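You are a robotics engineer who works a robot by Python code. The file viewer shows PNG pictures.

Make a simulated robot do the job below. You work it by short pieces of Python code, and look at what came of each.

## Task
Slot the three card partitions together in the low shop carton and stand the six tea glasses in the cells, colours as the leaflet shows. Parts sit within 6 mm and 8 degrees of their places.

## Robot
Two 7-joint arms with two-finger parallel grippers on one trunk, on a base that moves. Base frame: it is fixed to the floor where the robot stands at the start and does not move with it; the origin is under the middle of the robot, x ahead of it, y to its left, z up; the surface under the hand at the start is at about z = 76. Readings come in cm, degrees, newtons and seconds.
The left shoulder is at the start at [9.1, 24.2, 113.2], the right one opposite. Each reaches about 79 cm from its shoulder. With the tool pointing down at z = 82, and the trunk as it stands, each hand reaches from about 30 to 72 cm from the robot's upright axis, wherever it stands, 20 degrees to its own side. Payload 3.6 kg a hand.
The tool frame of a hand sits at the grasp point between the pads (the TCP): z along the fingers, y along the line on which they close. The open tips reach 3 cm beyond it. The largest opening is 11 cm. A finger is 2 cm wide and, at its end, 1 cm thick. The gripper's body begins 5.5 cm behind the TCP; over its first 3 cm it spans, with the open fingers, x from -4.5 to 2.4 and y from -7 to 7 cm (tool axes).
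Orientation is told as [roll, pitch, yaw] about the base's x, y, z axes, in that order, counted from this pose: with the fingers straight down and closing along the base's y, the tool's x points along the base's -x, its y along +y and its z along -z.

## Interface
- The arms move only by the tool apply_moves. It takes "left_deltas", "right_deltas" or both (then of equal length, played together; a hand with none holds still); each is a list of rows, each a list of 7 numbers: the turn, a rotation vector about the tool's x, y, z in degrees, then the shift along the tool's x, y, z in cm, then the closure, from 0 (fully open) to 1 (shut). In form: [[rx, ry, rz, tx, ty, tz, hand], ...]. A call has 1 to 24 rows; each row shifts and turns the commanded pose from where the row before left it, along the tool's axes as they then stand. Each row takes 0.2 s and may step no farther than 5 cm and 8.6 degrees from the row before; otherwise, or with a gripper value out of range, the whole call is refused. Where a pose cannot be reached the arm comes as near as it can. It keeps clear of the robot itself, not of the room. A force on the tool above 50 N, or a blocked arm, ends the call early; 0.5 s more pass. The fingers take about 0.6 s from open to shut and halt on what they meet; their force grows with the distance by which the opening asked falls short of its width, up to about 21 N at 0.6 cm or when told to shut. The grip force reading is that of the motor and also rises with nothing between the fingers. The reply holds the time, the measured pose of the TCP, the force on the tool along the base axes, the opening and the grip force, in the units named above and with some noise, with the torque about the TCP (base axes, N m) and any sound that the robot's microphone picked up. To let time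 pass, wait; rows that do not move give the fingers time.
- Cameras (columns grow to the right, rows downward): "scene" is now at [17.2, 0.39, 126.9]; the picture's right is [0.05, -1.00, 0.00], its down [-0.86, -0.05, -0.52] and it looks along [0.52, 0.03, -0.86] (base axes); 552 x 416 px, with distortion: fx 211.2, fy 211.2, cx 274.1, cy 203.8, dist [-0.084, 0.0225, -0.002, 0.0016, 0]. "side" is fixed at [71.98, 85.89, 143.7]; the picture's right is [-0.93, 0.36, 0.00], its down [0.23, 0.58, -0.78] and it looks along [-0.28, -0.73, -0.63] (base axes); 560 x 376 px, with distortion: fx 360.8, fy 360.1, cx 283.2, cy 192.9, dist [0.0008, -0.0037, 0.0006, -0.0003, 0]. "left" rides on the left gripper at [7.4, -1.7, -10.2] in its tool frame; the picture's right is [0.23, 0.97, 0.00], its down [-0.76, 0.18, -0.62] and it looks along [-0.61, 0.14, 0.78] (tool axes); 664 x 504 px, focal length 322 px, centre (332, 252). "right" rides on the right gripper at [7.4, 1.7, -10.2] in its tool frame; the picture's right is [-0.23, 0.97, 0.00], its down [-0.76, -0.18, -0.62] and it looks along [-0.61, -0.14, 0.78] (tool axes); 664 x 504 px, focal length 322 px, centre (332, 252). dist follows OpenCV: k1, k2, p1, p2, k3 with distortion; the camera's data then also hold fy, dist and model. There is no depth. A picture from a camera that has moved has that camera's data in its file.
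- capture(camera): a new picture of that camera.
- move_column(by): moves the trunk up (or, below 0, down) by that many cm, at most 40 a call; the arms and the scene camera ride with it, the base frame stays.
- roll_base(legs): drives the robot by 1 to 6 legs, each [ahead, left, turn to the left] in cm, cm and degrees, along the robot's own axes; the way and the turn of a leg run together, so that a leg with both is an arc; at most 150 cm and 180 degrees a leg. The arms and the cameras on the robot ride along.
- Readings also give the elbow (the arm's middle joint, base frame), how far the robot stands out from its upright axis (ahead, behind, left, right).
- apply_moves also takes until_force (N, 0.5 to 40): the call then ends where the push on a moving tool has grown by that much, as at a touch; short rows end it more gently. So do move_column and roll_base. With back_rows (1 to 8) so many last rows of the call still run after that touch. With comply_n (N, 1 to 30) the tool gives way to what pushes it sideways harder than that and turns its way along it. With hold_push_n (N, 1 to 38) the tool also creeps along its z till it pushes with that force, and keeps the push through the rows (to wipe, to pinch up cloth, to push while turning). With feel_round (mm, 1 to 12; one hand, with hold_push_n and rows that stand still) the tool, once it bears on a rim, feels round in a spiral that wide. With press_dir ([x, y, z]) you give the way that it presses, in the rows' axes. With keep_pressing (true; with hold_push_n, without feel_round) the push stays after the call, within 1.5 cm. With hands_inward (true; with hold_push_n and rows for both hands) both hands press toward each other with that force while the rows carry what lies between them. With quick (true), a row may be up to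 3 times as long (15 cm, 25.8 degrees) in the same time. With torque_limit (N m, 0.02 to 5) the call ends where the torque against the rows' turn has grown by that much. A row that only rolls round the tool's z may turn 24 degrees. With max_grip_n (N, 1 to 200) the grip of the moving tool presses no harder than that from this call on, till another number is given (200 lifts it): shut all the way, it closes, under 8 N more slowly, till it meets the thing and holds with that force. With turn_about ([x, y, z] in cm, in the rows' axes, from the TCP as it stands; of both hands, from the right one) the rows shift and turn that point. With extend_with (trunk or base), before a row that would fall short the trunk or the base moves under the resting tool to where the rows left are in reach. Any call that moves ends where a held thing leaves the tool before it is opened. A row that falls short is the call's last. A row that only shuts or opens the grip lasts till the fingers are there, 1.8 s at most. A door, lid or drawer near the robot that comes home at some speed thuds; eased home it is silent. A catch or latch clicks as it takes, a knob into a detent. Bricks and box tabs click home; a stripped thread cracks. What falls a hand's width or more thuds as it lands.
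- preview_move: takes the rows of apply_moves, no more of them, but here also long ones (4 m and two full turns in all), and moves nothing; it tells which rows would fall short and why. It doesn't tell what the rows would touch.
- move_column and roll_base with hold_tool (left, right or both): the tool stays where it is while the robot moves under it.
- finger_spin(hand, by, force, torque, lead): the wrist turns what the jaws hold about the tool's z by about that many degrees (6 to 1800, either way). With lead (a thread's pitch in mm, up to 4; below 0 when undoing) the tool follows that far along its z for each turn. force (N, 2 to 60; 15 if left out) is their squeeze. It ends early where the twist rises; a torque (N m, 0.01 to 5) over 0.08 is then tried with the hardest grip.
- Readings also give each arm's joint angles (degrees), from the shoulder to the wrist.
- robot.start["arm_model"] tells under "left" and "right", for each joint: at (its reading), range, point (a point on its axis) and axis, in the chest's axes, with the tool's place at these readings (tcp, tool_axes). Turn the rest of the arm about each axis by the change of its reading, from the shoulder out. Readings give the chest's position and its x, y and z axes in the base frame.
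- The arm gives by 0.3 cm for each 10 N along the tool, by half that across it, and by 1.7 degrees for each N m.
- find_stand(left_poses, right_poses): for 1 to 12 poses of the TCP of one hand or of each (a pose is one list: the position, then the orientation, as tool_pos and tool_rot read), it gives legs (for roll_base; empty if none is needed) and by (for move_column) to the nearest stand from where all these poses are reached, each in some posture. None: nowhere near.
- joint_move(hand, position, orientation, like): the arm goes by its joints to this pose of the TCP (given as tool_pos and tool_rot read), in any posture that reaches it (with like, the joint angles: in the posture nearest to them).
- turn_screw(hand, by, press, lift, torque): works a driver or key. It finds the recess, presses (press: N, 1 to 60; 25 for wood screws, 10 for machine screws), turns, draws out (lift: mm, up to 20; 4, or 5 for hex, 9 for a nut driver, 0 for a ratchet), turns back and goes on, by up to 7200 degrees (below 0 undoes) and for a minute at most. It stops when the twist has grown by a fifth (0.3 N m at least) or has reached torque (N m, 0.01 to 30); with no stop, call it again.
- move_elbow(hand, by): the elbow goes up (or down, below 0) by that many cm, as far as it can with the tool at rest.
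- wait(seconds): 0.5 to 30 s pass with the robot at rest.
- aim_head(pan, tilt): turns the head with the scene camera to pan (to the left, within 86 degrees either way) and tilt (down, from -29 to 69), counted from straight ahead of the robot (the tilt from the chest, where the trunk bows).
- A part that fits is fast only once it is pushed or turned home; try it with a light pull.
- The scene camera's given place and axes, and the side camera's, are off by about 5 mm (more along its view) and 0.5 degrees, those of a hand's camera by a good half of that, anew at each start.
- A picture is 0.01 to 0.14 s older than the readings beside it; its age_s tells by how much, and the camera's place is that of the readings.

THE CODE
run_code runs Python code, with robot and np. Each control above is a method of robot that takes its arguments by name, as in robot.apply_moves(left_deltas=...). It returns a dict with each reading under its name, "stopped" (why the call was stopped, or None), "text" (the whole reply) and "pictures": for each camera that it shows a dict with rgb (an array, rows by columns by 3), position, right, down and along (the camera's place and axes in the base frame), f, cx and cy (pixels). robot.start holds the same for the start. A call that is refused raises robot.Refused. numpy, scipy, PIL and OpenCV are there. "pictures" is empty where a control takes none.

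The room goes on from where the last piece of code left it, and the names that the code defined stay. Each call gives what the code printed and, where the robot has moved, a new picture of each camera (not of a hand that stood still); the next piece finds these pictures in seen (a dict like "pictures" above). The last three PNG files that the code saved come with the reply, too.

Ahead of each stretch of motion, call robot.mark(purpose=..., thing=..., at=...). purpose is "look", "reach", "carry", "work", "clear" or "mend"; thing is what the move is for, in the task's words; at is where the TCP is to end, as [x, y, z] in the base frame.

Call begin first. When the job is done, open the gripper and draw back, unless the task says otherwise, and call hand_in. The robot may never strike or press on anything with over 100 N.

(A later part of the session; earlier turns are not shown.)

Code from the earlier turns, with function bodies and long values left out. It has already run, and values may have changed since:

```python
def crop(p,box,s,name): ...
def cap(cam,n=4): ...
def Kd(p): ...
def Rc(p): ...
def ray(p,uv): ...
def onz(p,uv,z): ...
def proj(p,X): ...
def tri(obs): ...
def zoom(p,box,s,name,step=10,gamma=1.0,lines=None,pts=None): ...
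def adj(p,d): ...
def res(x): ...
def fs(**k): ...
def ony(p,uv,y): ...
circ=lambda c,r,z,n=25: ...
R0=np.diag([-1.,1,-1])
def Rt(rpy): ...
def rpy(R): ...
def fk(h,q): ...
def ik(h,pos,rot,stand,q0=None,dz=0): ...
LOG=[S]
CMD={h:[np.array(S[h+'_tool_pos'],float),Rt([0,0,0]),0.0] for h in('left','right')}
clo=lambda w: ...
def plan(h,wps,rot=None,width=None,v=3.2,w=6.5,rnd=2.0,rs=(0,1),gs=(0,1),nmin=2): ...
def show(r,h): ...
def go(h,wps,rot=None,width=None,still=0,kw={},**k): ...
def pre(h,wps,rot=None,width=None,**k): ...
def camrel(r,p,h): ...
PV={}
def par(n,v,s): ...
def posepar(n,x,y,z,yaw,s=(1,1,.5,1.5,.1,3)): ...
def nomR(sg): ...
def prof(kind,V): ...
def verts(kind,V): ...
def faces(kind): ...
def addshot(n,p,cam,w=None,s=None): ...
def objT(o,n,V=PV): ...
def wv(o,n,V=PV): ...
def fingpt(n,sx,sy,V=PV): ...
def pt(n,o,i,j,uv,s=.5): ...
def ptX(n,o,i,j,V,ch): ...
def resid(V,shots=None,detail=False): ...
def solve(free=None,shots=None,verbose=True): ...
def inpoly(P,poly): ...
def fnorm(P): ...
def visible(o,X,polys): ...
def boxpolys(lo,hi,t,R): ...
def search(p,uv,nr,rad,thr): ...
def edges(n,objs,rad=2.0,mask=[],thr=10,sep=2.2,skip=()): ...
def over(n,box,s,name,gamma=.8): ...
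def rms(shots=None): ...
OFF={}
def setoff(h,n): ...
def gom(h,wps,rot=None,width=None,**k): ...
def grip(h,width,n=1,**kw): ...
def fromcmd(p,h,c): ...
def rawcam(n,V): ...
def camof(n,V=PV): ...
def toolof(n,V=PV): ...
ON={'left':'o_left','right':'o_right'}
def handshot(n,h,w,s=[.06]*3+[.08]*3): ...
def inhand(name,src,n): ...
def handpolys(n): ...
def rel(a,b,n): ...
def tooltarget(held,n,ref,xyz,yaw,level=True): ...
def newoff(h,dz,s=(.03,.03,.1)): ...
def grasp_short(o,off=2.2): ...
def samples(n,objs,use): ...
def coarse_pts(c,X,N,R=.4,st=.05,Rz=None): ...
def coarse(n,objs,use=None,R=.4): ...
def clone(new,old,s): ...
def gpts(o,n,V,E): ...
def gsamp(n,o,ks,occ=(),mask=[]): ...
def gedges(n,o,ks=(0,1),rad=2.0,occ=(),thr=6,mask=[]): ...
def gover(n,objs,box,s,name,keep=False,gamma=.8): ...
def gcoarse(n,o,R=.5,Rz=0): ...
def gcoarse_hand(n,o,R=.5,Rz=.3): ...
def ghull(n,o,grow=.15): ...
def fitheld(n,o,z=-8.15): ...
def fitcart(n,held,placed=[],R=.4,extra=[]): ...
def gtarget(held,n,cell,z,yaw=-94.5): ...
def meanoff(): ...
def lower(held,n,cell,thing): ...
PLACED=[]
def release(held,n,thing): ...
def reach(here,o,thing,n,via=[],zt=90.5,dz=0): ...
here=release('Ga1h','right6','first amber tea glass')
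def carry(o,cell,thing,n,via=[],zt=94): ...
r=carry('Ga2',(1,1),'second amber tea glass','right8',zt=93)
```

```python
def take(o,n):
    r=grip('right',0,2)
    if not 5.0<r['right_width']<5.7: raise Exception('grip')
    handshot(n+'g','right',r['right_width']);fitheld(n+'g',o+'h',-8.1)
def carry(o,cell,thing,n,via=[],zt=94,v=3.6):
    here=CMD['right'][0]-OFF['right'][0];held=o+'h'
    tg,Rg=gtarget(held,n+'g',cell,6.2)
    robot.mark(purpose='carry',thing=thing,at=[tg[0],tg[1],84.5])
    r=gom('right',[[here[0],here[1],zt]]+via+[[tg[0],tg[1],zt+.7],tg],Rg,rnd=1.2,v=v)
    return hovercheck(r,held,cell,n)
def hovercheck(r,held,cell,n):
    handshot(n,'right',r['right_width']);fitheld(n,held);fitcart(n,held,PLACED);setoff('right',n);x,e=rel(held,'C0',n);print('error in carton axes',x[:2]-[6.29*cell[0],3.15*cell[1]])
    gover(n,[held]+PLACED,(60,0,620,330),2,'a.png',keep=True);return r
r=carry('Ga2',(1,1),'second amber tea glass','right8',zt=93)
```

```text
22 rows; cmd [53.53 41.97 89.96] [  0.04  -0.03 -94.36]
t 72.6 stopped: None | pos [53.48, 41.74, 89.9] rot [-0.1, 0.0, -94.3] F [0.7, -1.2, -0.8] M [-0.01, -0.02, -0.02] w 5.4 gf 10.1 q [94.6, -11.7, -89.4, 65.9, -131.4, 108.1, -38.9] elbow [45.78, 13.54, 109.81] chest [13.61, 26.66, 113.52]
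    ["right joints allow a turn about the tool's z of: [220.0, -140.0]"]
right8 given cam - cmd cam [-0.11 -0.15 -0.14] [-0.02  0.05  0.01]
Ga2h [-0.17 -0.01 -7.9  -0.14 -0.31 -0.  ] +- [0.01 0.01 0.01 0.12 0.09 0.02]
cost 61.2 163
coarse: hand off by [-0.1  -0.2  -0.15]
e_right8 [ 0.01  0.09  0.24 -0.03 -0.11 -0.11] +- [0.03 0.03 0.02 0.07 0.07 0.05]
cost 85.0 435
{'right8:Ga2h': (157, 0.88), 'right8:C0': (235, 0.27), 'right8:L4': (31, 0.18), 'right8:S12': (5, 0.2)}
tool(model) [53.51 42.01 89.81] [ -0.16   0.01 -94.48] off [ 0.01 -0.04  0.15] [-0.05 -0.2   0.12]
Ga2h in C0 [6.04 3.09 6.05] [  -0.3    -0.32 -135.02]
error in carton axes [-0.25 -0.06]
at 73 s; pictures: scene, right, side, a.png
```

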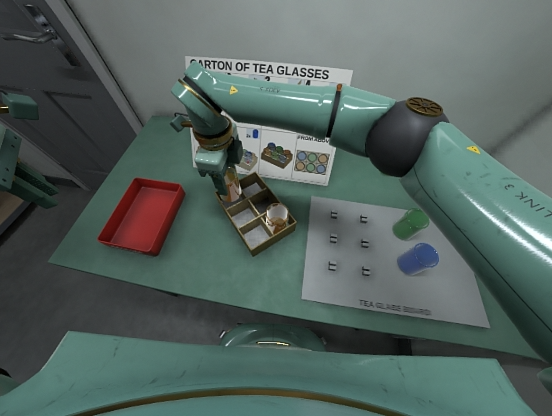

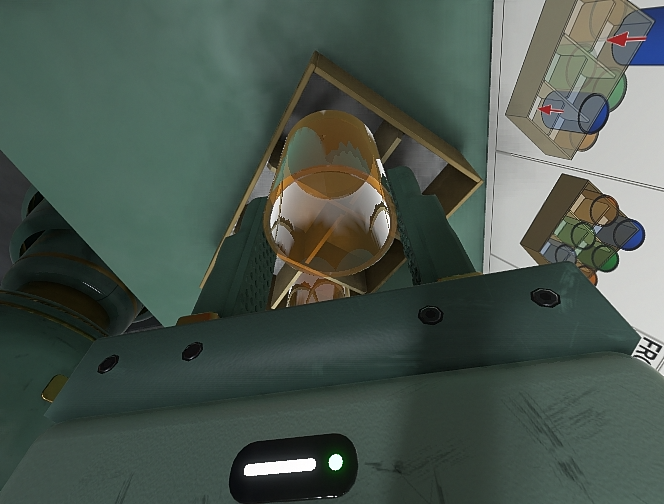

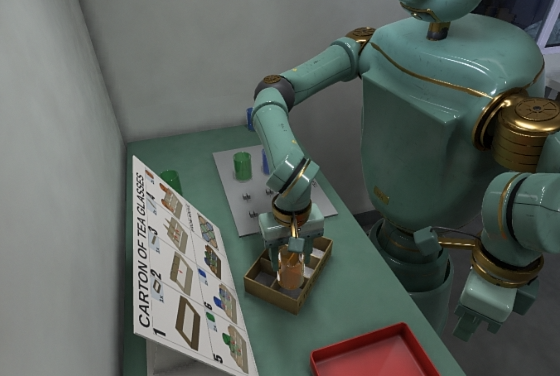

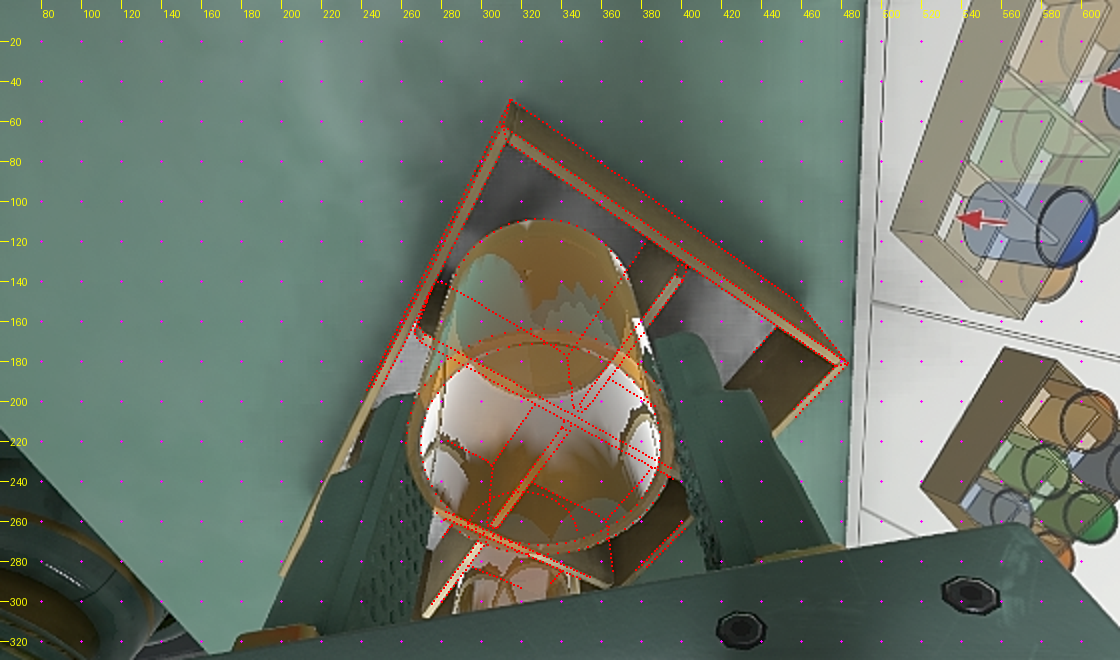

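```python
def lower(held,n,cell,thing,gain=.65):
    tp=toolof(n)[0];tg,Rg=gtarget(held,n,cell,.47-.2);tg[:2]=tp[:2]+gain*(tg[:2]-tp[:2])
    robot.mark(purpose='carry',thing=thing,at=list(tg))
    r=gom('right',[[tg[0],tg[1],tp[2]-.55],tg],None,v=.5,rnd=.15,still=2,kw=dict(until_force=3.5))
    if r['stopped']:
        dz=max(0,r['right_tool_pos'][2]-CMD['right'][0][2]);print('stopped above aim by',dz);newoff('right',dz)
    m=n+'d';handshot(m,'right',r['right_width']);fitcart(m,held,PLACED,extra=[ON['right']] if r['stopped'] else []);x,e=rel(held,'C0',m);print('error in carton axes',x[:2]-[6.29*cell[0],3.15*cell[1]])
    gover(m,[held]+PLACED,(60,0,620,330),2,'a.png',keep=True);return r
r=lower('Ga2h','right8',(1,1),'second amber tea glass',.7)
```

```text
17 rows; cmd [53.62 42.12 84.18] [  0.04  -0.03 -94.36]
t 76.3 stopped: stopped in row 16 (right hand): the force on the tool changed by as much as was asked; the commanded pose now lies on the row's line, as far along as the tool got | pos [53.61, 42.05, 84.36] rot [0.1, 0.0, -94.3] F [-0.9, 0.0, -1.2] M [0.0, -0.03, -0.01] w 5.4 gf 10.5 q [88.7, -13.2, -92.3, 61.3, -133.0, 102.1, -38.3] elbow [45.4, 14.35, 106.51] chest [13.6, 26.66, 113.52]
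    ["right joints allow a turn about the tool's z of: [220.0, -140.0]", "stopped in row 16 (right hand): the force on the tool changed by as much as was asked; the commanded pose now lies on the row's line, as far along as the tool got"]
stopped above aim by 0.18172567690373853
right8d given cam - cmd cam [ 0.07  0.06 -0.04] [ 0.02 -0.03  0.05]
coarse: hand off by [ 0.1  -0.15 -0.1 ]
e_right8d [ 0.08  0.01  0.07 -0.14  0.05 -0.04] +- [0.03 0.05 0.06 0.07 0.06 0.05]
o_right4 [ 0.1   0.23 -0.06  0.02  0.04 -0.13] +- [0.03 0.03 0.07 0.03 0.03 0.03]
cost 29.9 225
{'right8d:C0': (176, 0.35), 'right8d:L4': (9, 0.09), 'right8d:S22': (17, 0.31), 'right8d:S12': (11, 0.15)}
Ga2h in C0 [6.38 3.08 0.5 ] [  -0.16   -0.47 -134.97]
error in carton axes [ 0.09 -0.07]
at 76 s; pictures: scene, right, side, a.png
```

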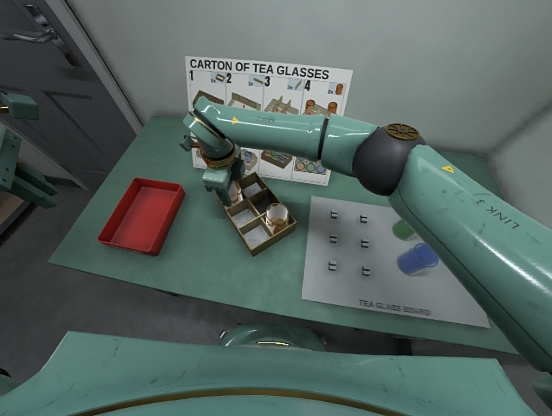

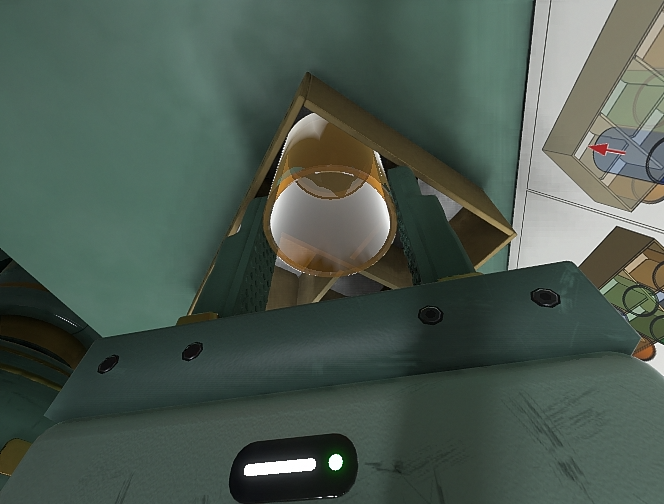

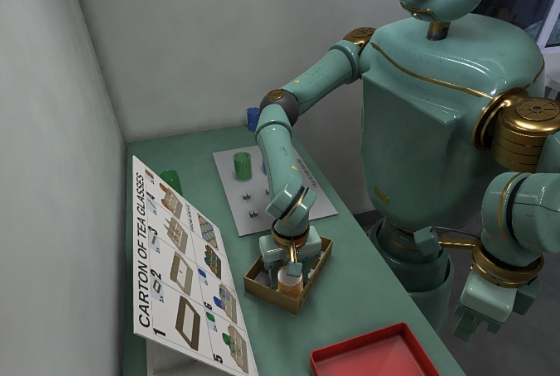

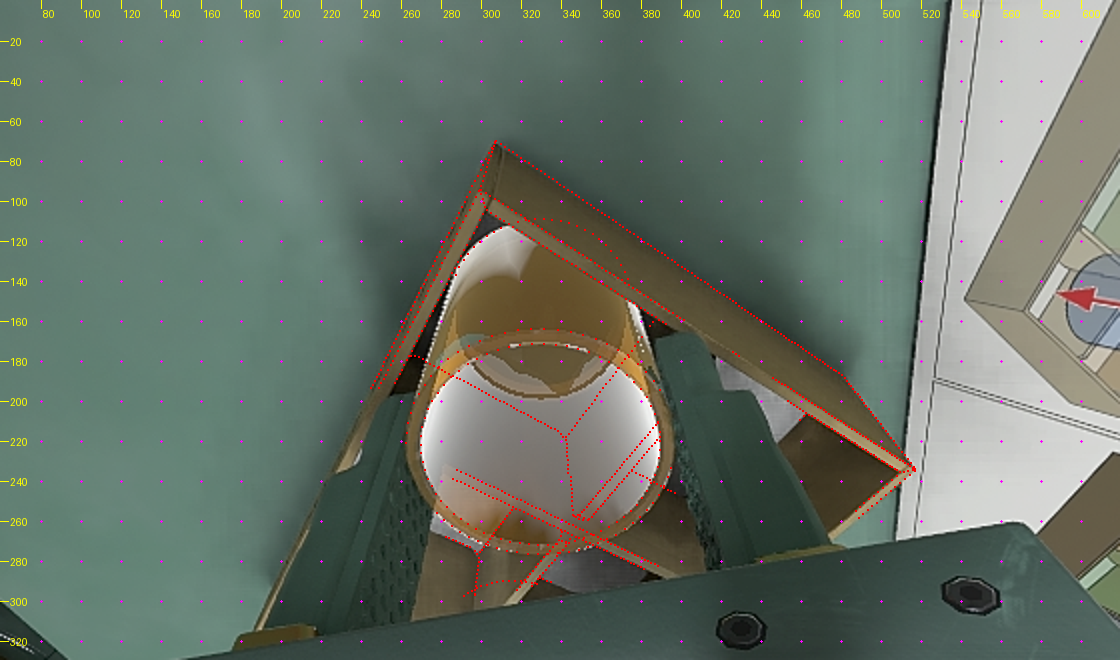

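```python
here=release('Ga2h','right8d','second amber tea glass')
def reach(here,o,thing,n,via=[],zt=90.5,dz=0,v=3.8,yaw=-94.5):
    x=PV[o];g=np.array([x[0],x[1],x[2]+8.2]);W=np.array([[here[0],here[1],zt]]+via+[[g[0],g[1],zt],g+[0,0,dz]]);k=dict(rs=(.2,.8),gs=(.2,.5),rnd=1.2,v=v)
    t=pre('right',W+OFF['right'][0],OFF['right'][1]@Rt([0,0,yaw]),7.8,**k)
    if not t.startswith('every row'): raise Exception('reach')
    robot.mark(purpose='reach',thing=thing,at=list(g))
    r=gom('right',W,[0,0,yaw],7.8,**k)
    handshot(n,'right',r['right_width']);gcoarse(n,o,.6,.28)
    tp,tR=toolof(n);print('glass in hand frame',(tR@R0).T@(PV[o][:3]-tp));return r
r=reach(here,'Gg2','first green tea glass','right9',via=[[57.5,19,90.5],[63,6,90.5]])
```

```text
t 78.2 stopped: None | pos [53.6, 42.08, 84.27] rot [0.1, 0.0, -94.3] F [0.1, 0.1, 0.5] M [0.02, 0.02, 0.0] w 6.82 gf 0.0 q [88.8, -13.3, -92.3, 61.3, -132.9, 102.1, -38.2] elbow [45.4, 14.35, 106.51] chest [13.59, 26.66, 113.52]
    ['left_mean force: [0.12, -0.01, 0.13]', 'right_mean force: [0.2, -0.26, 0.2]', "right joints allow a turn about the tool's z of: [220.0, -140.0]"]
21 every row is in reach
21 rows; cmd [72.42 -3.2  84.33] [  0.04  -0.02 -94.37]
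t 82.8 stopped: None | pos [72.11, -3.32, 84.31] rot [0.3, 0.3, -94.4] F [0.3, 0.5, -1.0] M [-0.02, 0.01, 0.02] w 7.82 gf 0.0 q [92.8, 35.4, -93.7, 53.3, -118.7, 94.0, -91.8] elbow [45.02, -11.41, 108.75] chest [13.6, 26.63, 113.51]
    ["right joints allow a turn about the tool's z of: [280.0, -80.0]"]
right9 given cam - cmd cam [-0.22 -0.19 -0.12] [ 0.2  -0.24 -0.03]
Gg2 coarse [ 0.12  0.12 -0.08]
glass in hand frame [-0.12  0.14 -8.28]
at 83 s; pictures: scene, right, side
```

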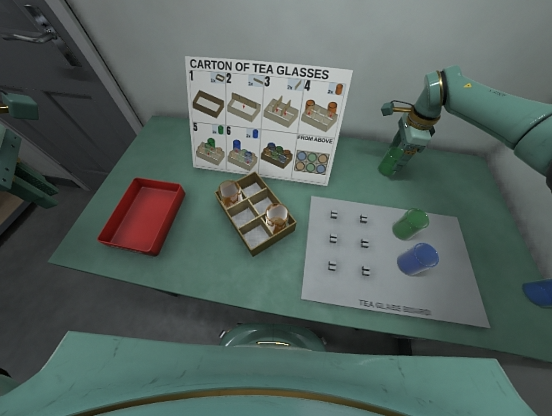

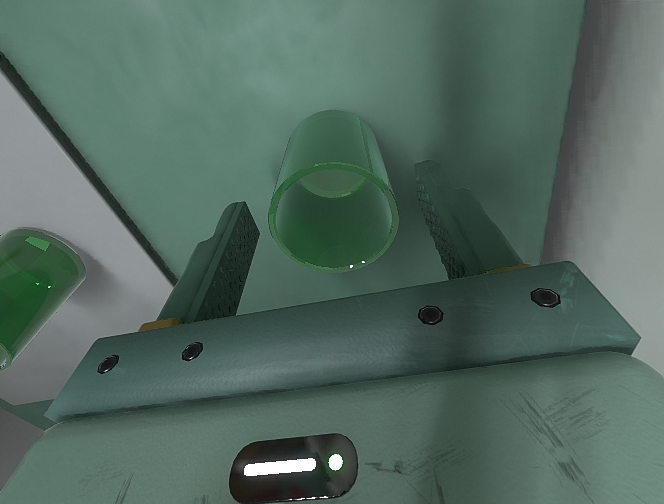

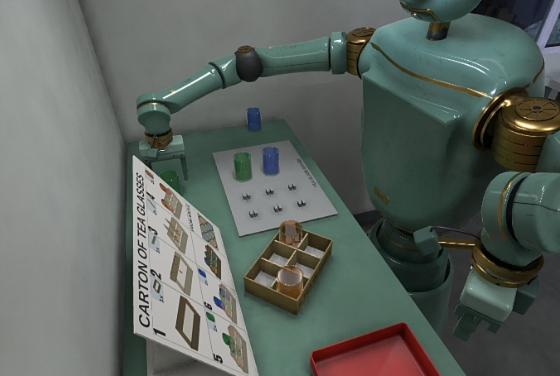

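```python
take('Gg2','right10')
r=carry('Gg2',(0,-1),'first green tea glass','right10',via=[[63,6,93.5],[57.5,19,94]],zt=93.5)
```

```text
t 84.3 stopped: None | pos [72.13, -3.28, 84.31] rot [0.2, 0.2, -94.4] F [0.9, 0.3, 0.8] M [0.0, 0.0, -0.02] w 5.47 gf 10.4 q [92.8, 35.3, -93.7, 53.1, -118.6, 94.1, -91.9] elbow [44.78, -11.34, 109.16] chest [13.6, 26.64, 113.51]
    ['left_mean force: [0.02, 0.04, 0.02]', 'right_mean force: [0.33, -0.18, 0.51]', "right joints allow a turn about the tool's z of: [280.0, -80.0]"]
right10g given cam - cmd cam [-0.19 -0.15 -0.12] [ 0.19 -0.17 -0.02]
Gg2h coarse [-0.    0.08 -0.24]
Gg2h [-0.04  0.02 -8.32  0.17 -0.17  0.  ] +- [0.01 0.01 0.02 0.12 0.1  0.02]
cost 93.9 165
20 rows; cmd [52.84 33.24 90.45] [  0.04  -0.02 -94.37]
t 88.8 stopped: None | pos [52.7, 33.2, 90.35] rot [0.2, 0.2, -94.4] F [-0.1, -0.4, -1.0] M [-0.03, -0.03, -0.01] w 5.44 gf 10.2 q [95.8, 5.5, -90.1, 88.7, -130.4, 108.3, -33.3] elbow [48.07, 4.77, 110.35] chest [13.56, 26.61, 113.61]
    ["right joints allow a turn about the tool's z of: [220.0, -140.0]"]
right10 given cam - cmd cam [-0.14  0.05 -0.05] [ 0.06 -0.07 -0.02]
Gg2h [ 0.01 -0.03 -8.37 -0.26 -0.56 -0.  ] +- [0.01 0.02 0.01 0.14 0.1  0.02]
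cost 62.3 166
coarse: hand off by [-0.1  -0.05 -0.05]
e_right10 [-0.11  0.12  0.06  0.19  0.03  0.13] +- [0.02 0.02 0.01 0.05 0.04 0.03]
cost 94.0 991
{'right10:Gg2h': (160, 0.89), 'right10:C0': (457, 0.19), 'right10:L4': (130, 0.13), 'right10:S22': (147, 0.17), 'right10:S12': (91, 0.09)}
tool(model) [52.79 33.43 90.39] [  0.15   0.16 -94.58] off [ 0.05 -0.18  0.06] [-0.18  0.12  0.21]
Gg2h in C0 [-0.19 -3.1   6.16] [  -0.12   -0.42 -135.12]
error in carton axes [-0.19  0.05]
at 89 s; pictures: scene, right, side, a.png
```

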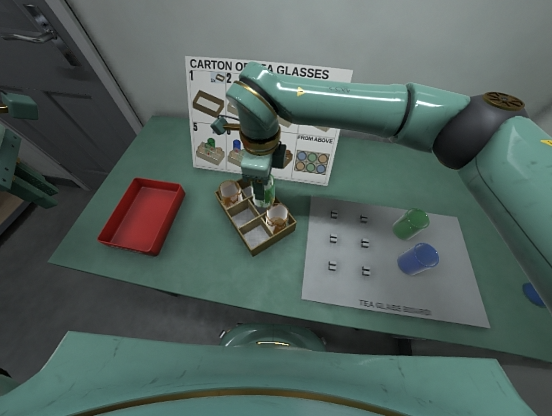

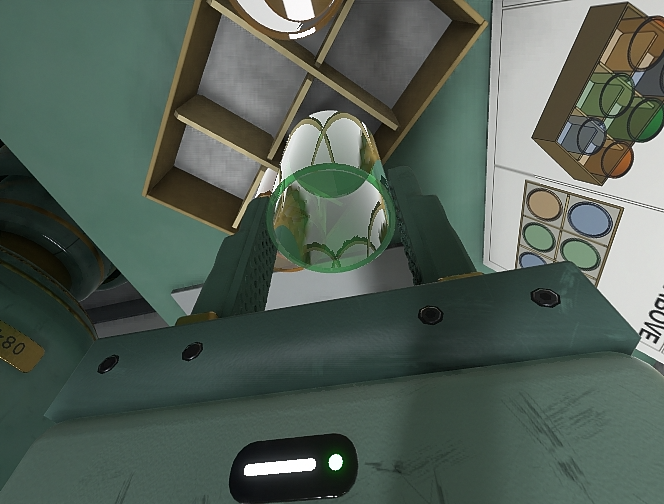

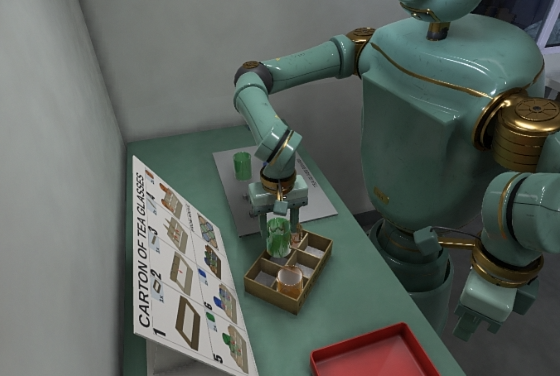

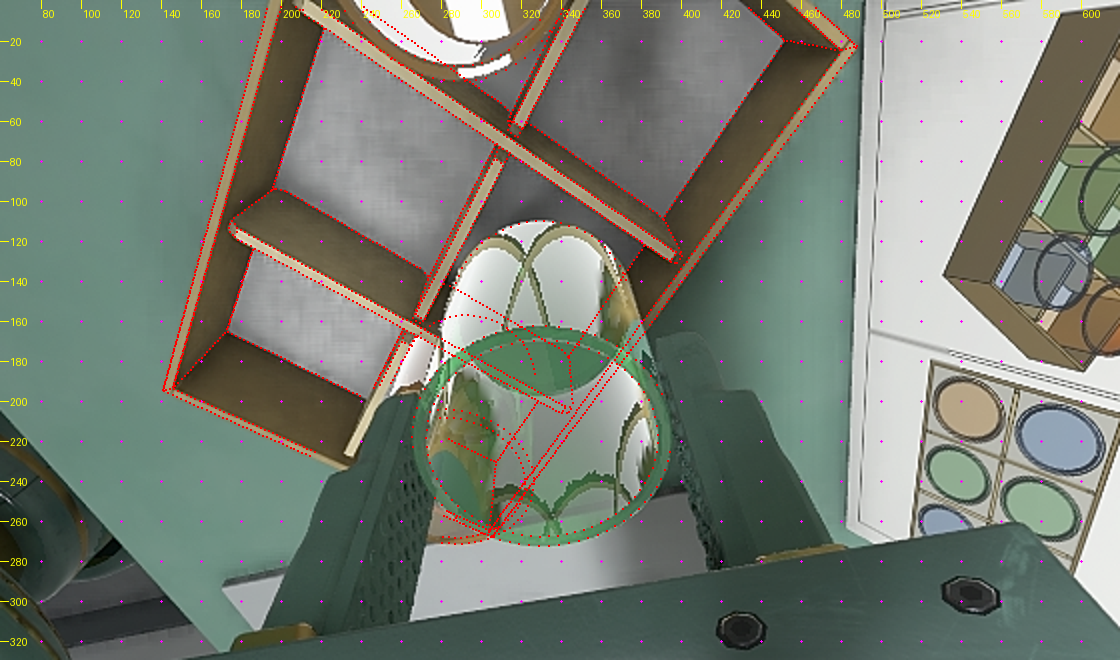

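```python
r=lower('Gg2h','right10',(0,-1),'first green tea glass',.5)
```

```text
18 rows; cmd [52.92 33.26 84.55] [  0.04  -0.02 -94.37]
t 92.5 stopped: stopped in row 16 (right hand): the force on the tool changed by as much as was asked; the commanded pose now lies on the row's line, as far along as the tool got | pos [52.8, 33.16, 84.52] rot [0.2, 0.2, -94.4] F [-1.0, 0.0, -0.5] M [-0.03, 0.0, 0.02] w 5.44 gf 10.2 q [90.0, 5.0, -93.2, 86.0, -133.2, 102.5, -31.9] elbow [47.62, 4.7, 106.97] chest [13.55, 26.61, 113.61]
    ["right joints allow a turn about the tool's z of: [220.0, -150.0]", "stopped in row 16 (right hand): the force on the tool changed by as much as was asked; the commanded pose now lies on the row's line, as far along as the tool got"]
stopped above aim by 0
right10d given cam - cmd cam [-0.08 -0.03  0.1 ] [ 0.09 -0.08 -0.03]
coarse: hand off by [-0.05 -0.05  0.2 ]
e_right10d [-0.06  0.17 -0.01  0.21  0.05  0.13] +- [0.03 0.05 0.06 0.05 0.04 0.04]
o_right5 [ 0.09  0.22  0.05  0.03  0.03 -0.14] +- [0.03 0.03 0.07 0.03 0.03 0.03]
cost 58.6 953
{'right10d:C0': (587, 0.28), 'right10d:L4': (132, 0.19), 'right10d:S22': (106, 0.17), 'right10d:S12': (116, 0.17)}
Gg2h in C0 [-0.09 -3.19  0.46] [  -0.08   -0.39 -135.11]
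error in carton axes [-0.09 -0.04]
at 93 s; pictures: scene, right, side, a.png
```

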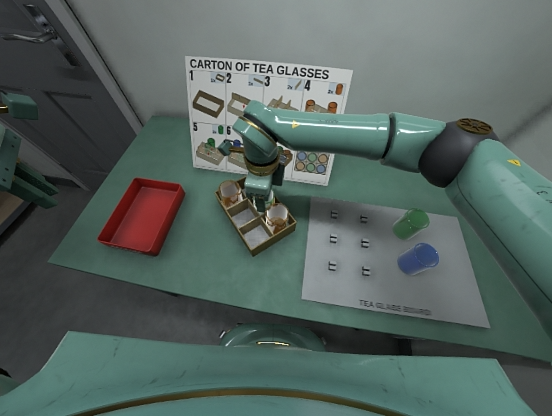

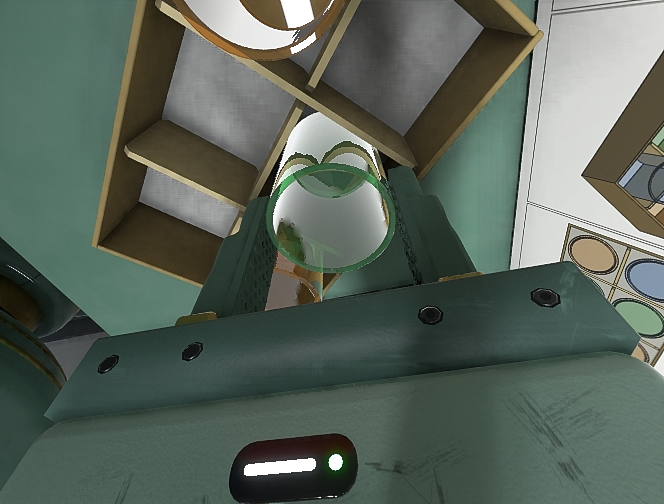

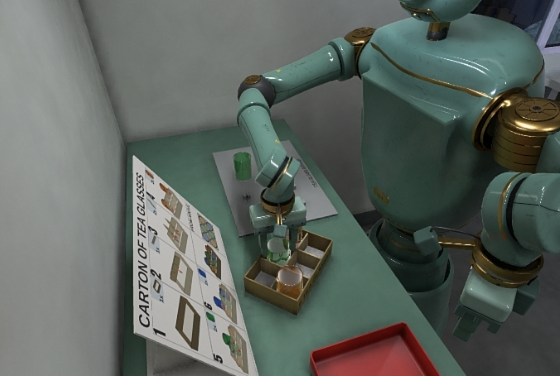

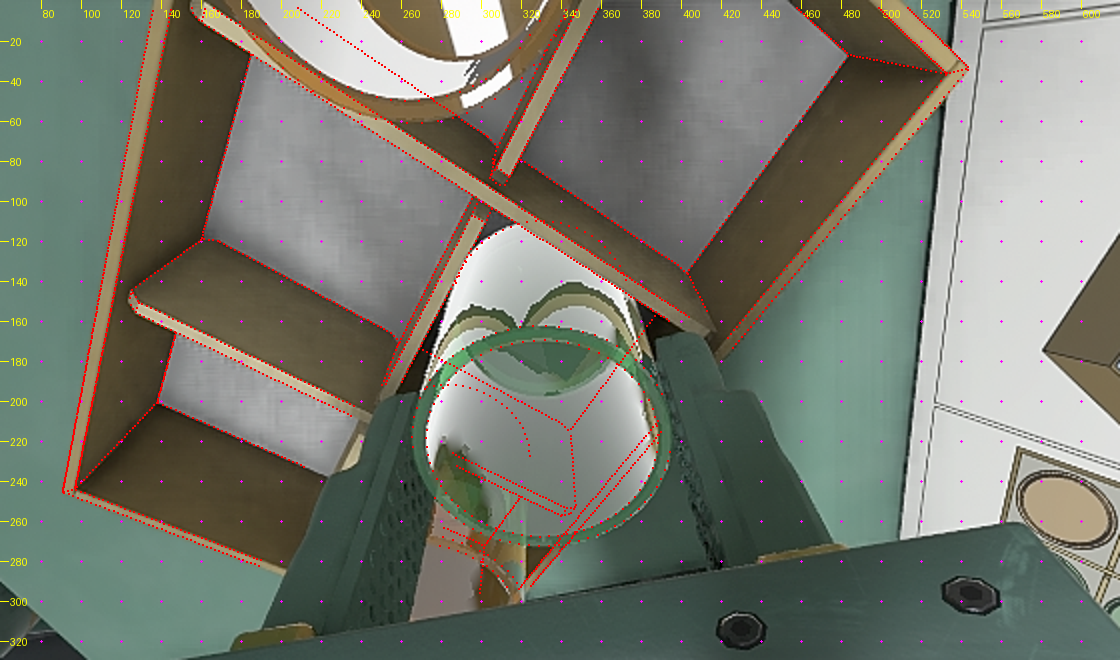

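```python
here=release('Gg2h','right10d','first green tea glass')
PV['Gg1'][:2]+=[.1,.15]
r=reach(here,'Gg1','second green tea glass','right11',zt=91,v=3.6)
```

```text
t 93.7 stopped: None | pos [52.81, 33.31, 84.67] rot [0.2, 0.2, -94.4] F [-0.5, 0.4, 0.9] M [0.02, -0.01, -0.02] w 6.87 gf 0.1 q [89.9, 4.9, -93.3, 85.7, -133.1, 102.4, -32.0] elbow [47.78, 5.1, 106.59] chest [13.55, 26.61, 113.61]
    ['left_mean force: [-0.01, 0.2, 0.05]', 'right_mean force: [0.01, 0.24, -0.07]', "right joints allow a turn about the tool's z of: [220.0, -150.0]"]
18 every row is in reach
18 rows; cmd [50.61 -3.81 84.8 ] [  0.03  -0.03 -94.36]
t 97.6 stopped: None | pos [50.54, -3.82, 84.93] rot [0.0, 0.1, -94.4] F [0.1, 0.4, 0.4] M [0.0, 0.01, 0.01] w 7.82 gf 0.2 q [91.0, 70.6, -96.2, 119.6, -128.9, 93.0, -59.1] elbow [31.68, -24.92, 110.55] chest [13.54, 26.58, 113.63]
    ["right joints allow a turn about the tool's z of: [240.0, -120.0]"]
right11 given cam - cmd cam [0.03 0.03 0.01] [ 0.15 -0.05 -0.1 ]
Gg1 coarse [ 0.    0.04 -0.04]
glass in hand frame [-0.03  0.02 -8.24]
at 98 s; pictures: scene, right, side
```

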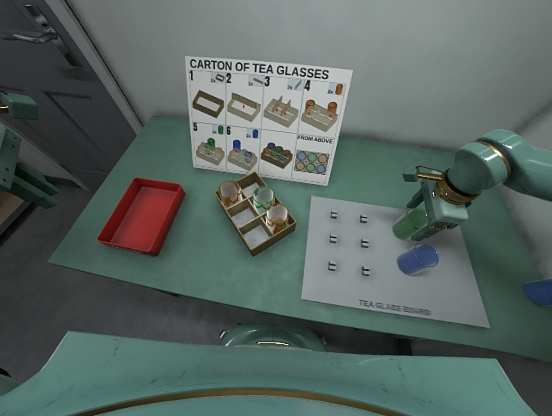

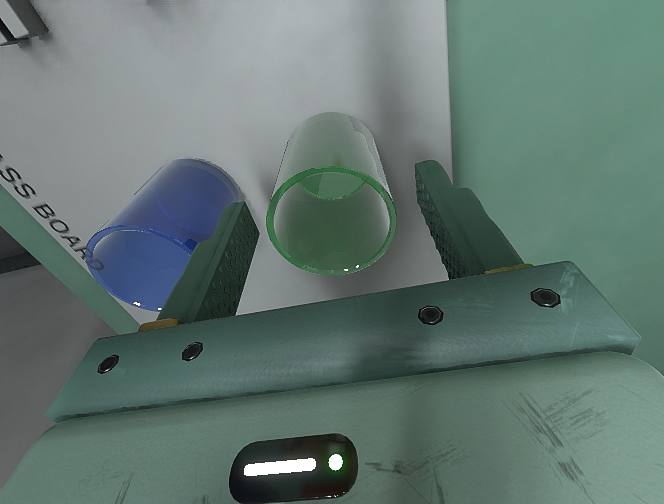

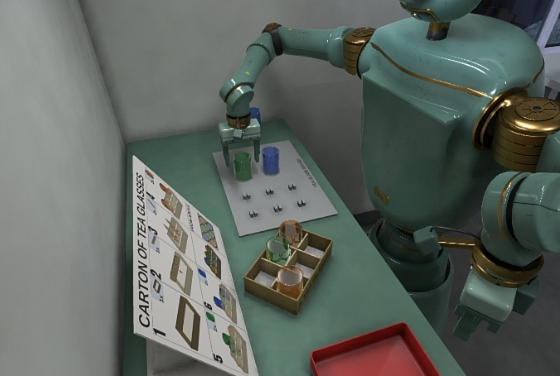

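```python
gcoarse('right11','Gb1',.4,.12);print(PV['Gb1'])
take('Gg1','right12')
r=carry('Gg1',(0,1),'second green tea glass','right12',zt=94.2)
```

```text
Gb1 coarse [ 0.12  0.16 -0.04]
[41.73 -3.38 76.65  0.    0.   -0.  ]
t 99.8 stopped: None | pos [50.55, -3.82, 84.98] rot [-0.1, 0.1, -94.4] F [-0.2, 0.3, 0.1] M [-0.01, 0.02, -0.03] w 5.46 gf 10.3 q [91.0, 70.5, -96.1, 119.5, -128.8, 93.1, -59.2] elbow [31.68, -24.92, 110.55] chest [13.54, 26.58, 113.63]
    ['left_mean force: [0.1, 0.09, 0.03]', 'right_mean force: [0.14, 0.07, -0.14]', "right joints allow a turn about the tool's z of: [240.0, -120.0]"]
right12g given cam - cmd cam [0.06 0.04 0.05] [ 0.15  0.08 -0.09]
Gg1h coarse [-0.    0.04 -0.  ]
Gg1h [ 0.    0.   -8.07 -0.07 -0.34 -0.  ] +- [0.01 0.01 0.01 0.12 0.09 0.02]
cost 73.5 166
20 rows; cmd [48.78 38.09 90.08] [  0.03  -0.03 -94.36]
t 104.1 stopped: None | pos [48.71, 38.09, 90.08] rot [0.0, 0.0, -94.4] F [0.0, 0.2, -2.3] M [-0.01, -0.01, 0.04] w 5.46 gf 10.2 q [96.0, -3.0, -91.1, 86.9, -129.8, 107.8, -26.3] elbow [47.45, 9.09, 110.09] chest [13.66, 26.59, 113.48]
    ["right joints allow a turn about the tool's z of: [210.0, -150.0]"]
right12 given cam - cmd cam [-0.07  0.13  0.09] [ 0.1   0.02 -0.03]
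Gg1h [ 0.02 -0.01 -8.12 -0.14 -0.33 -0.  ] +- [0.01 0.01 0.01 0.12 0.09 0.02]
cost 74.9 166
coarse: hand off by [-0.05  0.05  0.15]
e_right12 [-0.02  0.13 -0.16  0.13 -0.16  0.01] +- [0.02 0.02 0.01 0.06 0.05 0.04]
cost 103.5 686
{'right12:Gg1h': (160, 0.99), 'right12:C0': (397, 0.29), 'right12:L4': (15, 0.28), 'right12:S22': (108, 0.21)}
tool(model) [48.8  38.36 90.32] [ -0.09   0.15 -94.61] off [-0.02 -0.27 -0.24] [-0.19 -0.11  0.24]
Gg1h in C0 [-0.03  3.25  6.34] [  -0.23   -0.2  -135.14]
error in carton axes [-0.03  0.1 ]
at 104 s; pictures: scene, right, side, a.png
```

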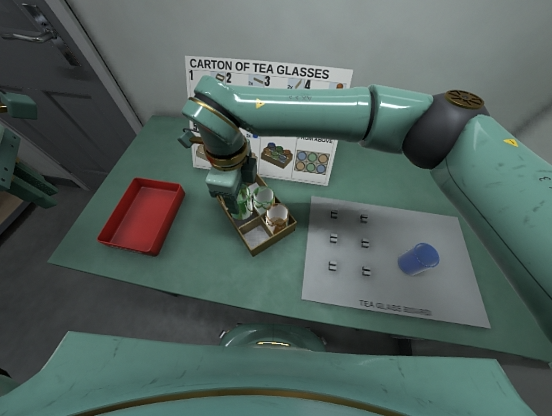

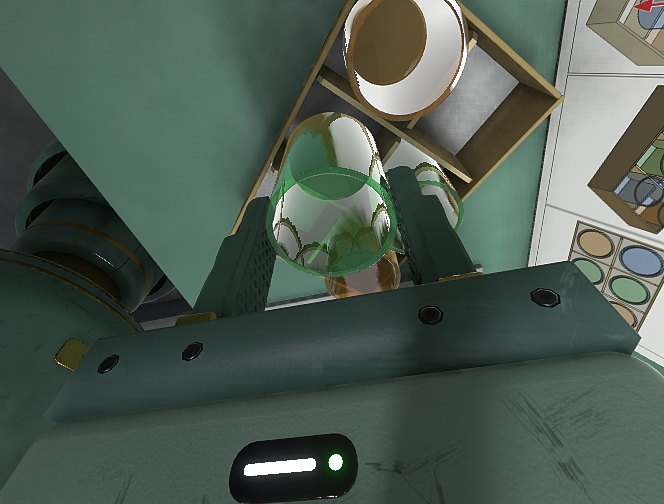

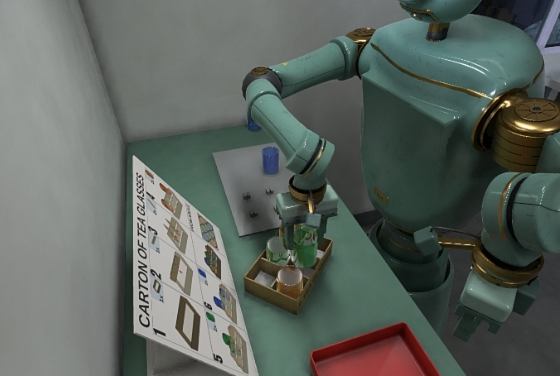

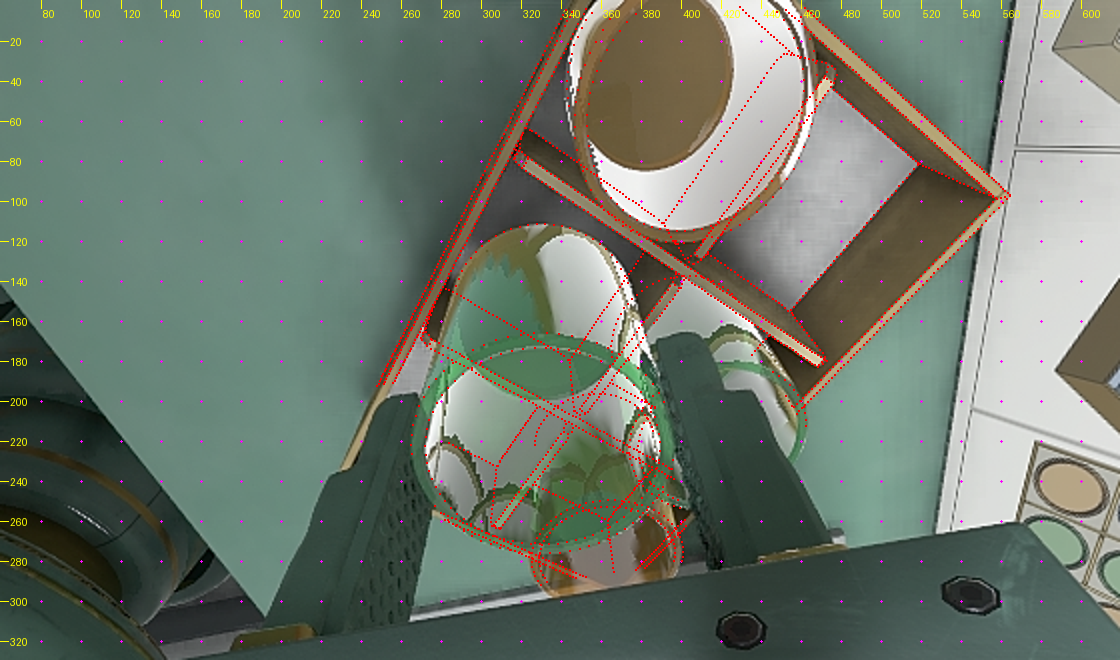

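```python
r=lower('Gg1h','right12',(0,1),'second green tea glass',.6)
```

```text
18 rows; cmd [48.83 38.06 84.01] [  0.03  -0.03 -94.36]
t 107.8 stopped: stopped in row 16 (right hand): the force on the tool changed by as much as was asked; the commanded pose now lies on the row's line, as far along as the tool got | pos [48.87, 38.22, 84.54] rot [-0.1, 0.0, -94.4] F [0.9, -0.3, -0.9] M [-0.02, 0.0, 0.02] w 5.46 gf 10.1 q [90.1, -3.5, -94.9, 84.1, -132.6, 102.1, -25.0] elbow [46.97, 9.12, 107.01] chest [13.65, 26.59, 113.48]
    ["right joints allow a turn about the tool's z of: [210.0, -150.0]", "stopped in row 16 (right hand): the force on the tool changed by as much as was asked; the commanded pose now lies on the row's line, as far along as the tool got"]
stopped above aim by 0.5302953706231932
right12d given cam - cmd cam [-0.01  0.17 -0.08] [ 0.05  0.13 -0.19]
coarse: hand off by [ 0.    0.05 -0.15]
e_right12d [ 0.02 -0.04  0.01  0.2  -0.21 -0.04] +- [0.03 0.05 0.06 0.06 0.05 0.04]
o_right6 [ 0.09  0.22  0.02  0.05  0.04 -0.14] +- [0.03 0.03 0.07 0.03 0.03 0.03]
cost 65.9 531
{'right12d:C0': (434, 0.44), 'right12d:L4': (6, 0.64), 'right12d:S22': (77, 0.19)}
Gg1h in C0 [0.04 3.21 0.51] [  -0.29   -0.1  -135.14]
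error in carton axes [0.04 0.06]
at 108 s; pictures: scene, right, side, a.png
```

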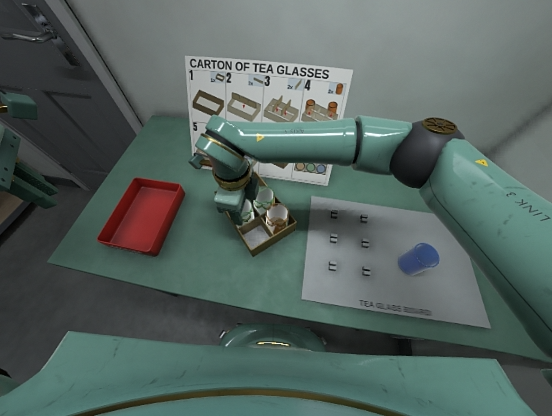

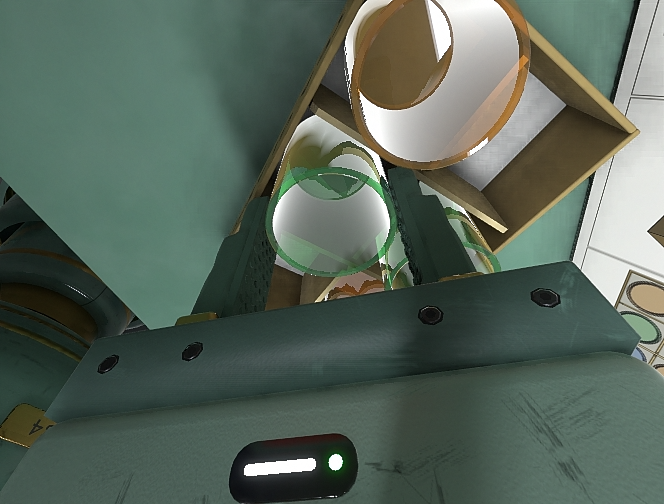

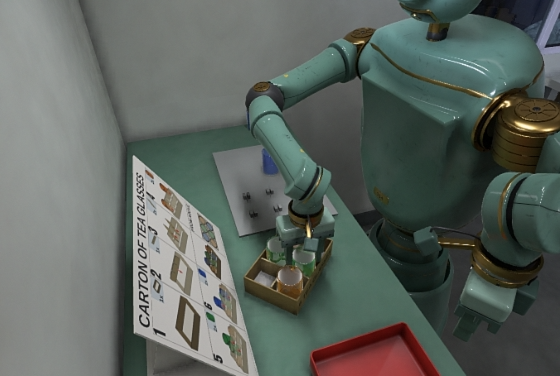

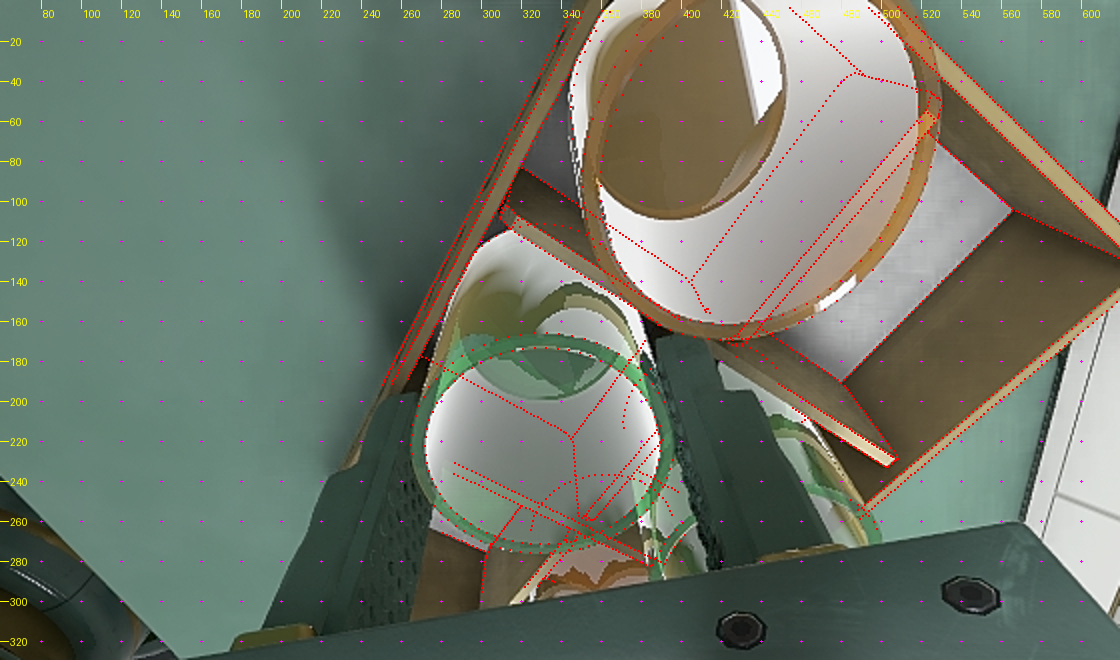

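```python
here=release('Gg1h','right12d','second green tea glass')
r=reach(here,'Gb1','first blue tea glass','right13',zt=91,v=3.6)
```

```text
t 109.1 stopped: None | pos [48.85, 38.19, 84.54] rot [-0.1, 0.0, -94.4] F [-0.4, 0.0, 0.0] M [0.02, 0.0, 0.02] w 6.83 gf 0.1 q [90.1, -3.4, -95.0, 84.1, -132.5, 102.1, -25.0] elbow [46.97, 9.12, 107.01] chest [13.66, 26.59, 113.48]
    ['left_mean force: [-0.07, 0.23, -0.03]', 'right_mean force: [0.08, 0.07, 0.02]', "right joints allow a turn about the tool's z of: [210.0, -150.0]"]
20 every row is in reach
20 rows; cmd [41.63 -3.6  84.83] [  0.04  -0.05 -94.36]
t 113.6 stopped: None | pos [41.74, -3.45, 84.49] rot [0.2, 0.0, -94.3] F [0.2, 0.3, 0.0] M [0.01, 0.03, -0.03] w 7.83 gf 0.2 q [90.1, 80.9, -100.8, 138.2, -135.4, 91.8, -49.7] elbow [26.55, -27.25, 111.36] chest [13.64, 26.57, 113.52]
    ["right joints allow a turn about the tool's z of: [220.0, -120.0]"]
right13 given cam - cmd cam [ 0.05  0.09 -0.28] [ 0.04 -0.02  0.02]
Gb1 coarse [-0.12 -0.08  0.28]
glass in hand frame [ 0.1  -0.09 -7.92]
at 114 s; pictures: scene, right, side
```

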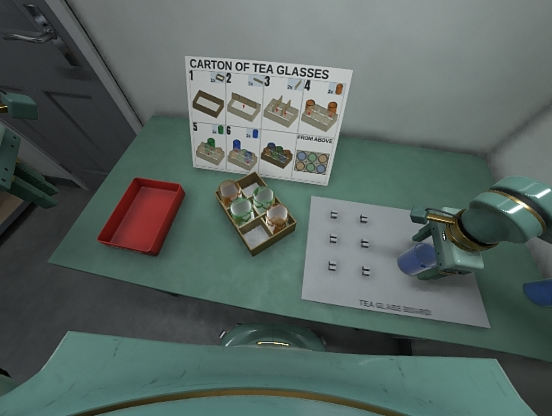

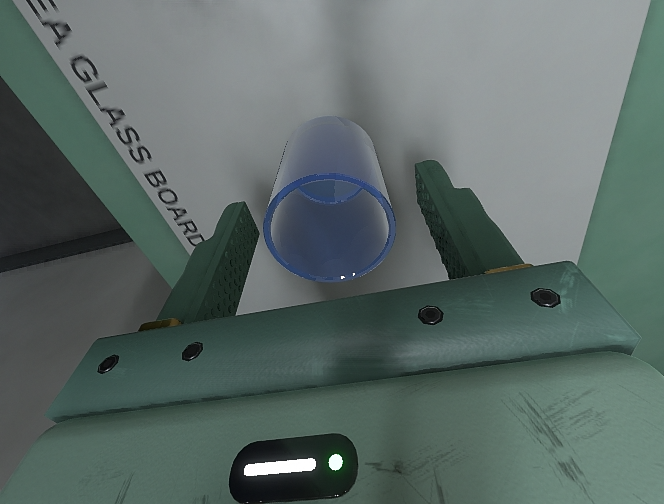

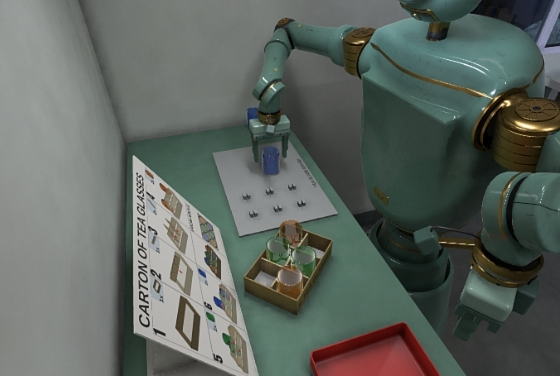

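```python
r=robot.apply_moves(right_deltas=[[0,0,0,0,0,-.3,clo(6.8)],[0]*6+[1],[0]*6+[1]]);CMD['right'][0]=CMD['right'][0]-.3*CMD['right'][1][:,2];CMD['right'][2]=1.;LOG.append(r);show(r,'right')
assert 5<r['right_width']<5.7
handshot('right14g','right',r['right_width']);fitheld('right14g','Gb1h',-8.1)
r=carry('Gb1',(1,-1),'first blue tea glass','right14',via=[[51,19,94.6]],zt=90) if False else None
here=CMD['right'][0]-OFF['right'][0];tg,Rg=gtarget('Gb1h','right14g',(1,-1),6.2)
W=np.array([[here[0],here[1],90],[49.5,16,94.8],[tg[0],tg[1],94.9],tg])
t=pre('right',W+OFF['right'][0],OFF['right'][1]@Rg,rnd=1.2,v=3.6);assert t.startswith('every')
robot.mark(purpose='carry',thing='first blue tea glass',at=[tg[0],tg[1],84.5])
r=gom('right',W,Rg,rnd=1.2,v=3.6)
r=hovercheck(r,'Gb1h',(1,-1),'right14')
```

```text
t 115.3 stopped: None | pos [41.6, -3.52, 85.09] rot [-0.1, -0.1, -94.2] F [-0.7, 0.1, 1.1] M [0.02, -0.01, -0.02] w 5.48 gf 10.2 q [90.5, 81.1, -100.3, 138.5, -134.9, 92.7, -50.1] elbow [26.42, -27.05, 111.25] chest [13.62, 26.57, 113.52]
    ['left_mean force: [0.08, -0.46, -0.33]', 'right_mean force: [-0.1, 0.4, 1.12]', "right joints allow a turn about the tool's z of: [220.0, -120.0]"]
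right14g given cam - cmd cam [-0.07  0.06 -0.09] [-0.06  0.03 -0.06]
Gb1h coarse [-0.   -0.04 -0.16]
Gb1h [ 0.1   0.   -8.25 -0.01 -0.4  -0.  ] +- [0.02 0.02 0.02 0.14 0.11 0.02]
cost 68.3 160
19 every row is in reach
19 rows; cmd [57.66 37.48 90.3 ] [  0.04  -0.05 -94.36]
t 119.5 stopped: None | pos [57.47, 37.5, 90.18] rot [-0.2, -0.1, -94.2] F [0.8, -0.9, -0.1] M [0.03, 0.02, 0.02] w 5.47 gf 12.6 q [99.3, -5.1, -94.2, 66.5, -122.7, 103.3, -42.4] elbow [47.59, 10.52, 111.57] chest [13.68, 26.59, 113.33]
    ["right joints allow a turn about the tool's z of: [230.0, -130.0]"]
right14 given cam - cmd cam [-0.12  0.09 -0.08] [-0.13  0.01 -0.18]
Gb1h [ 0.1  -0.   -8.28 -0.05 -0.31 -0.  ] +- [0.01 0.01 0.01 0.13 0.09 0.02]
cost 56.7 168
coarse: hand off by [-0.1  -0.15 -0.05]
e_right14 [-0.06  0.06  0.14 -0.12 -0.02  0.09] +- [0.02 0.02 0.01 0.05 0.05 0.04]
cost 91.1 615
{'right14:Gb1h': (162, 0.82), 'right14:C0': (375, 0.26), 'right14:L4': (61, 0.37), 'right14:S22': (12, 0.29)}
tool(model) [57.61 37.58 90.26] [  0.01  -0.13 -94.58] off [ 0.04 -0.11  0.04] [ 0.08 -0.04  0.23]
Gb1h in C0 [ 6.09 -3.17  6.11] [  -0.05   -0.46 -135.12]
error in carton axes [-0.2  -0.02]
at 120 s; pictures: scene, right, side, a.png
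```

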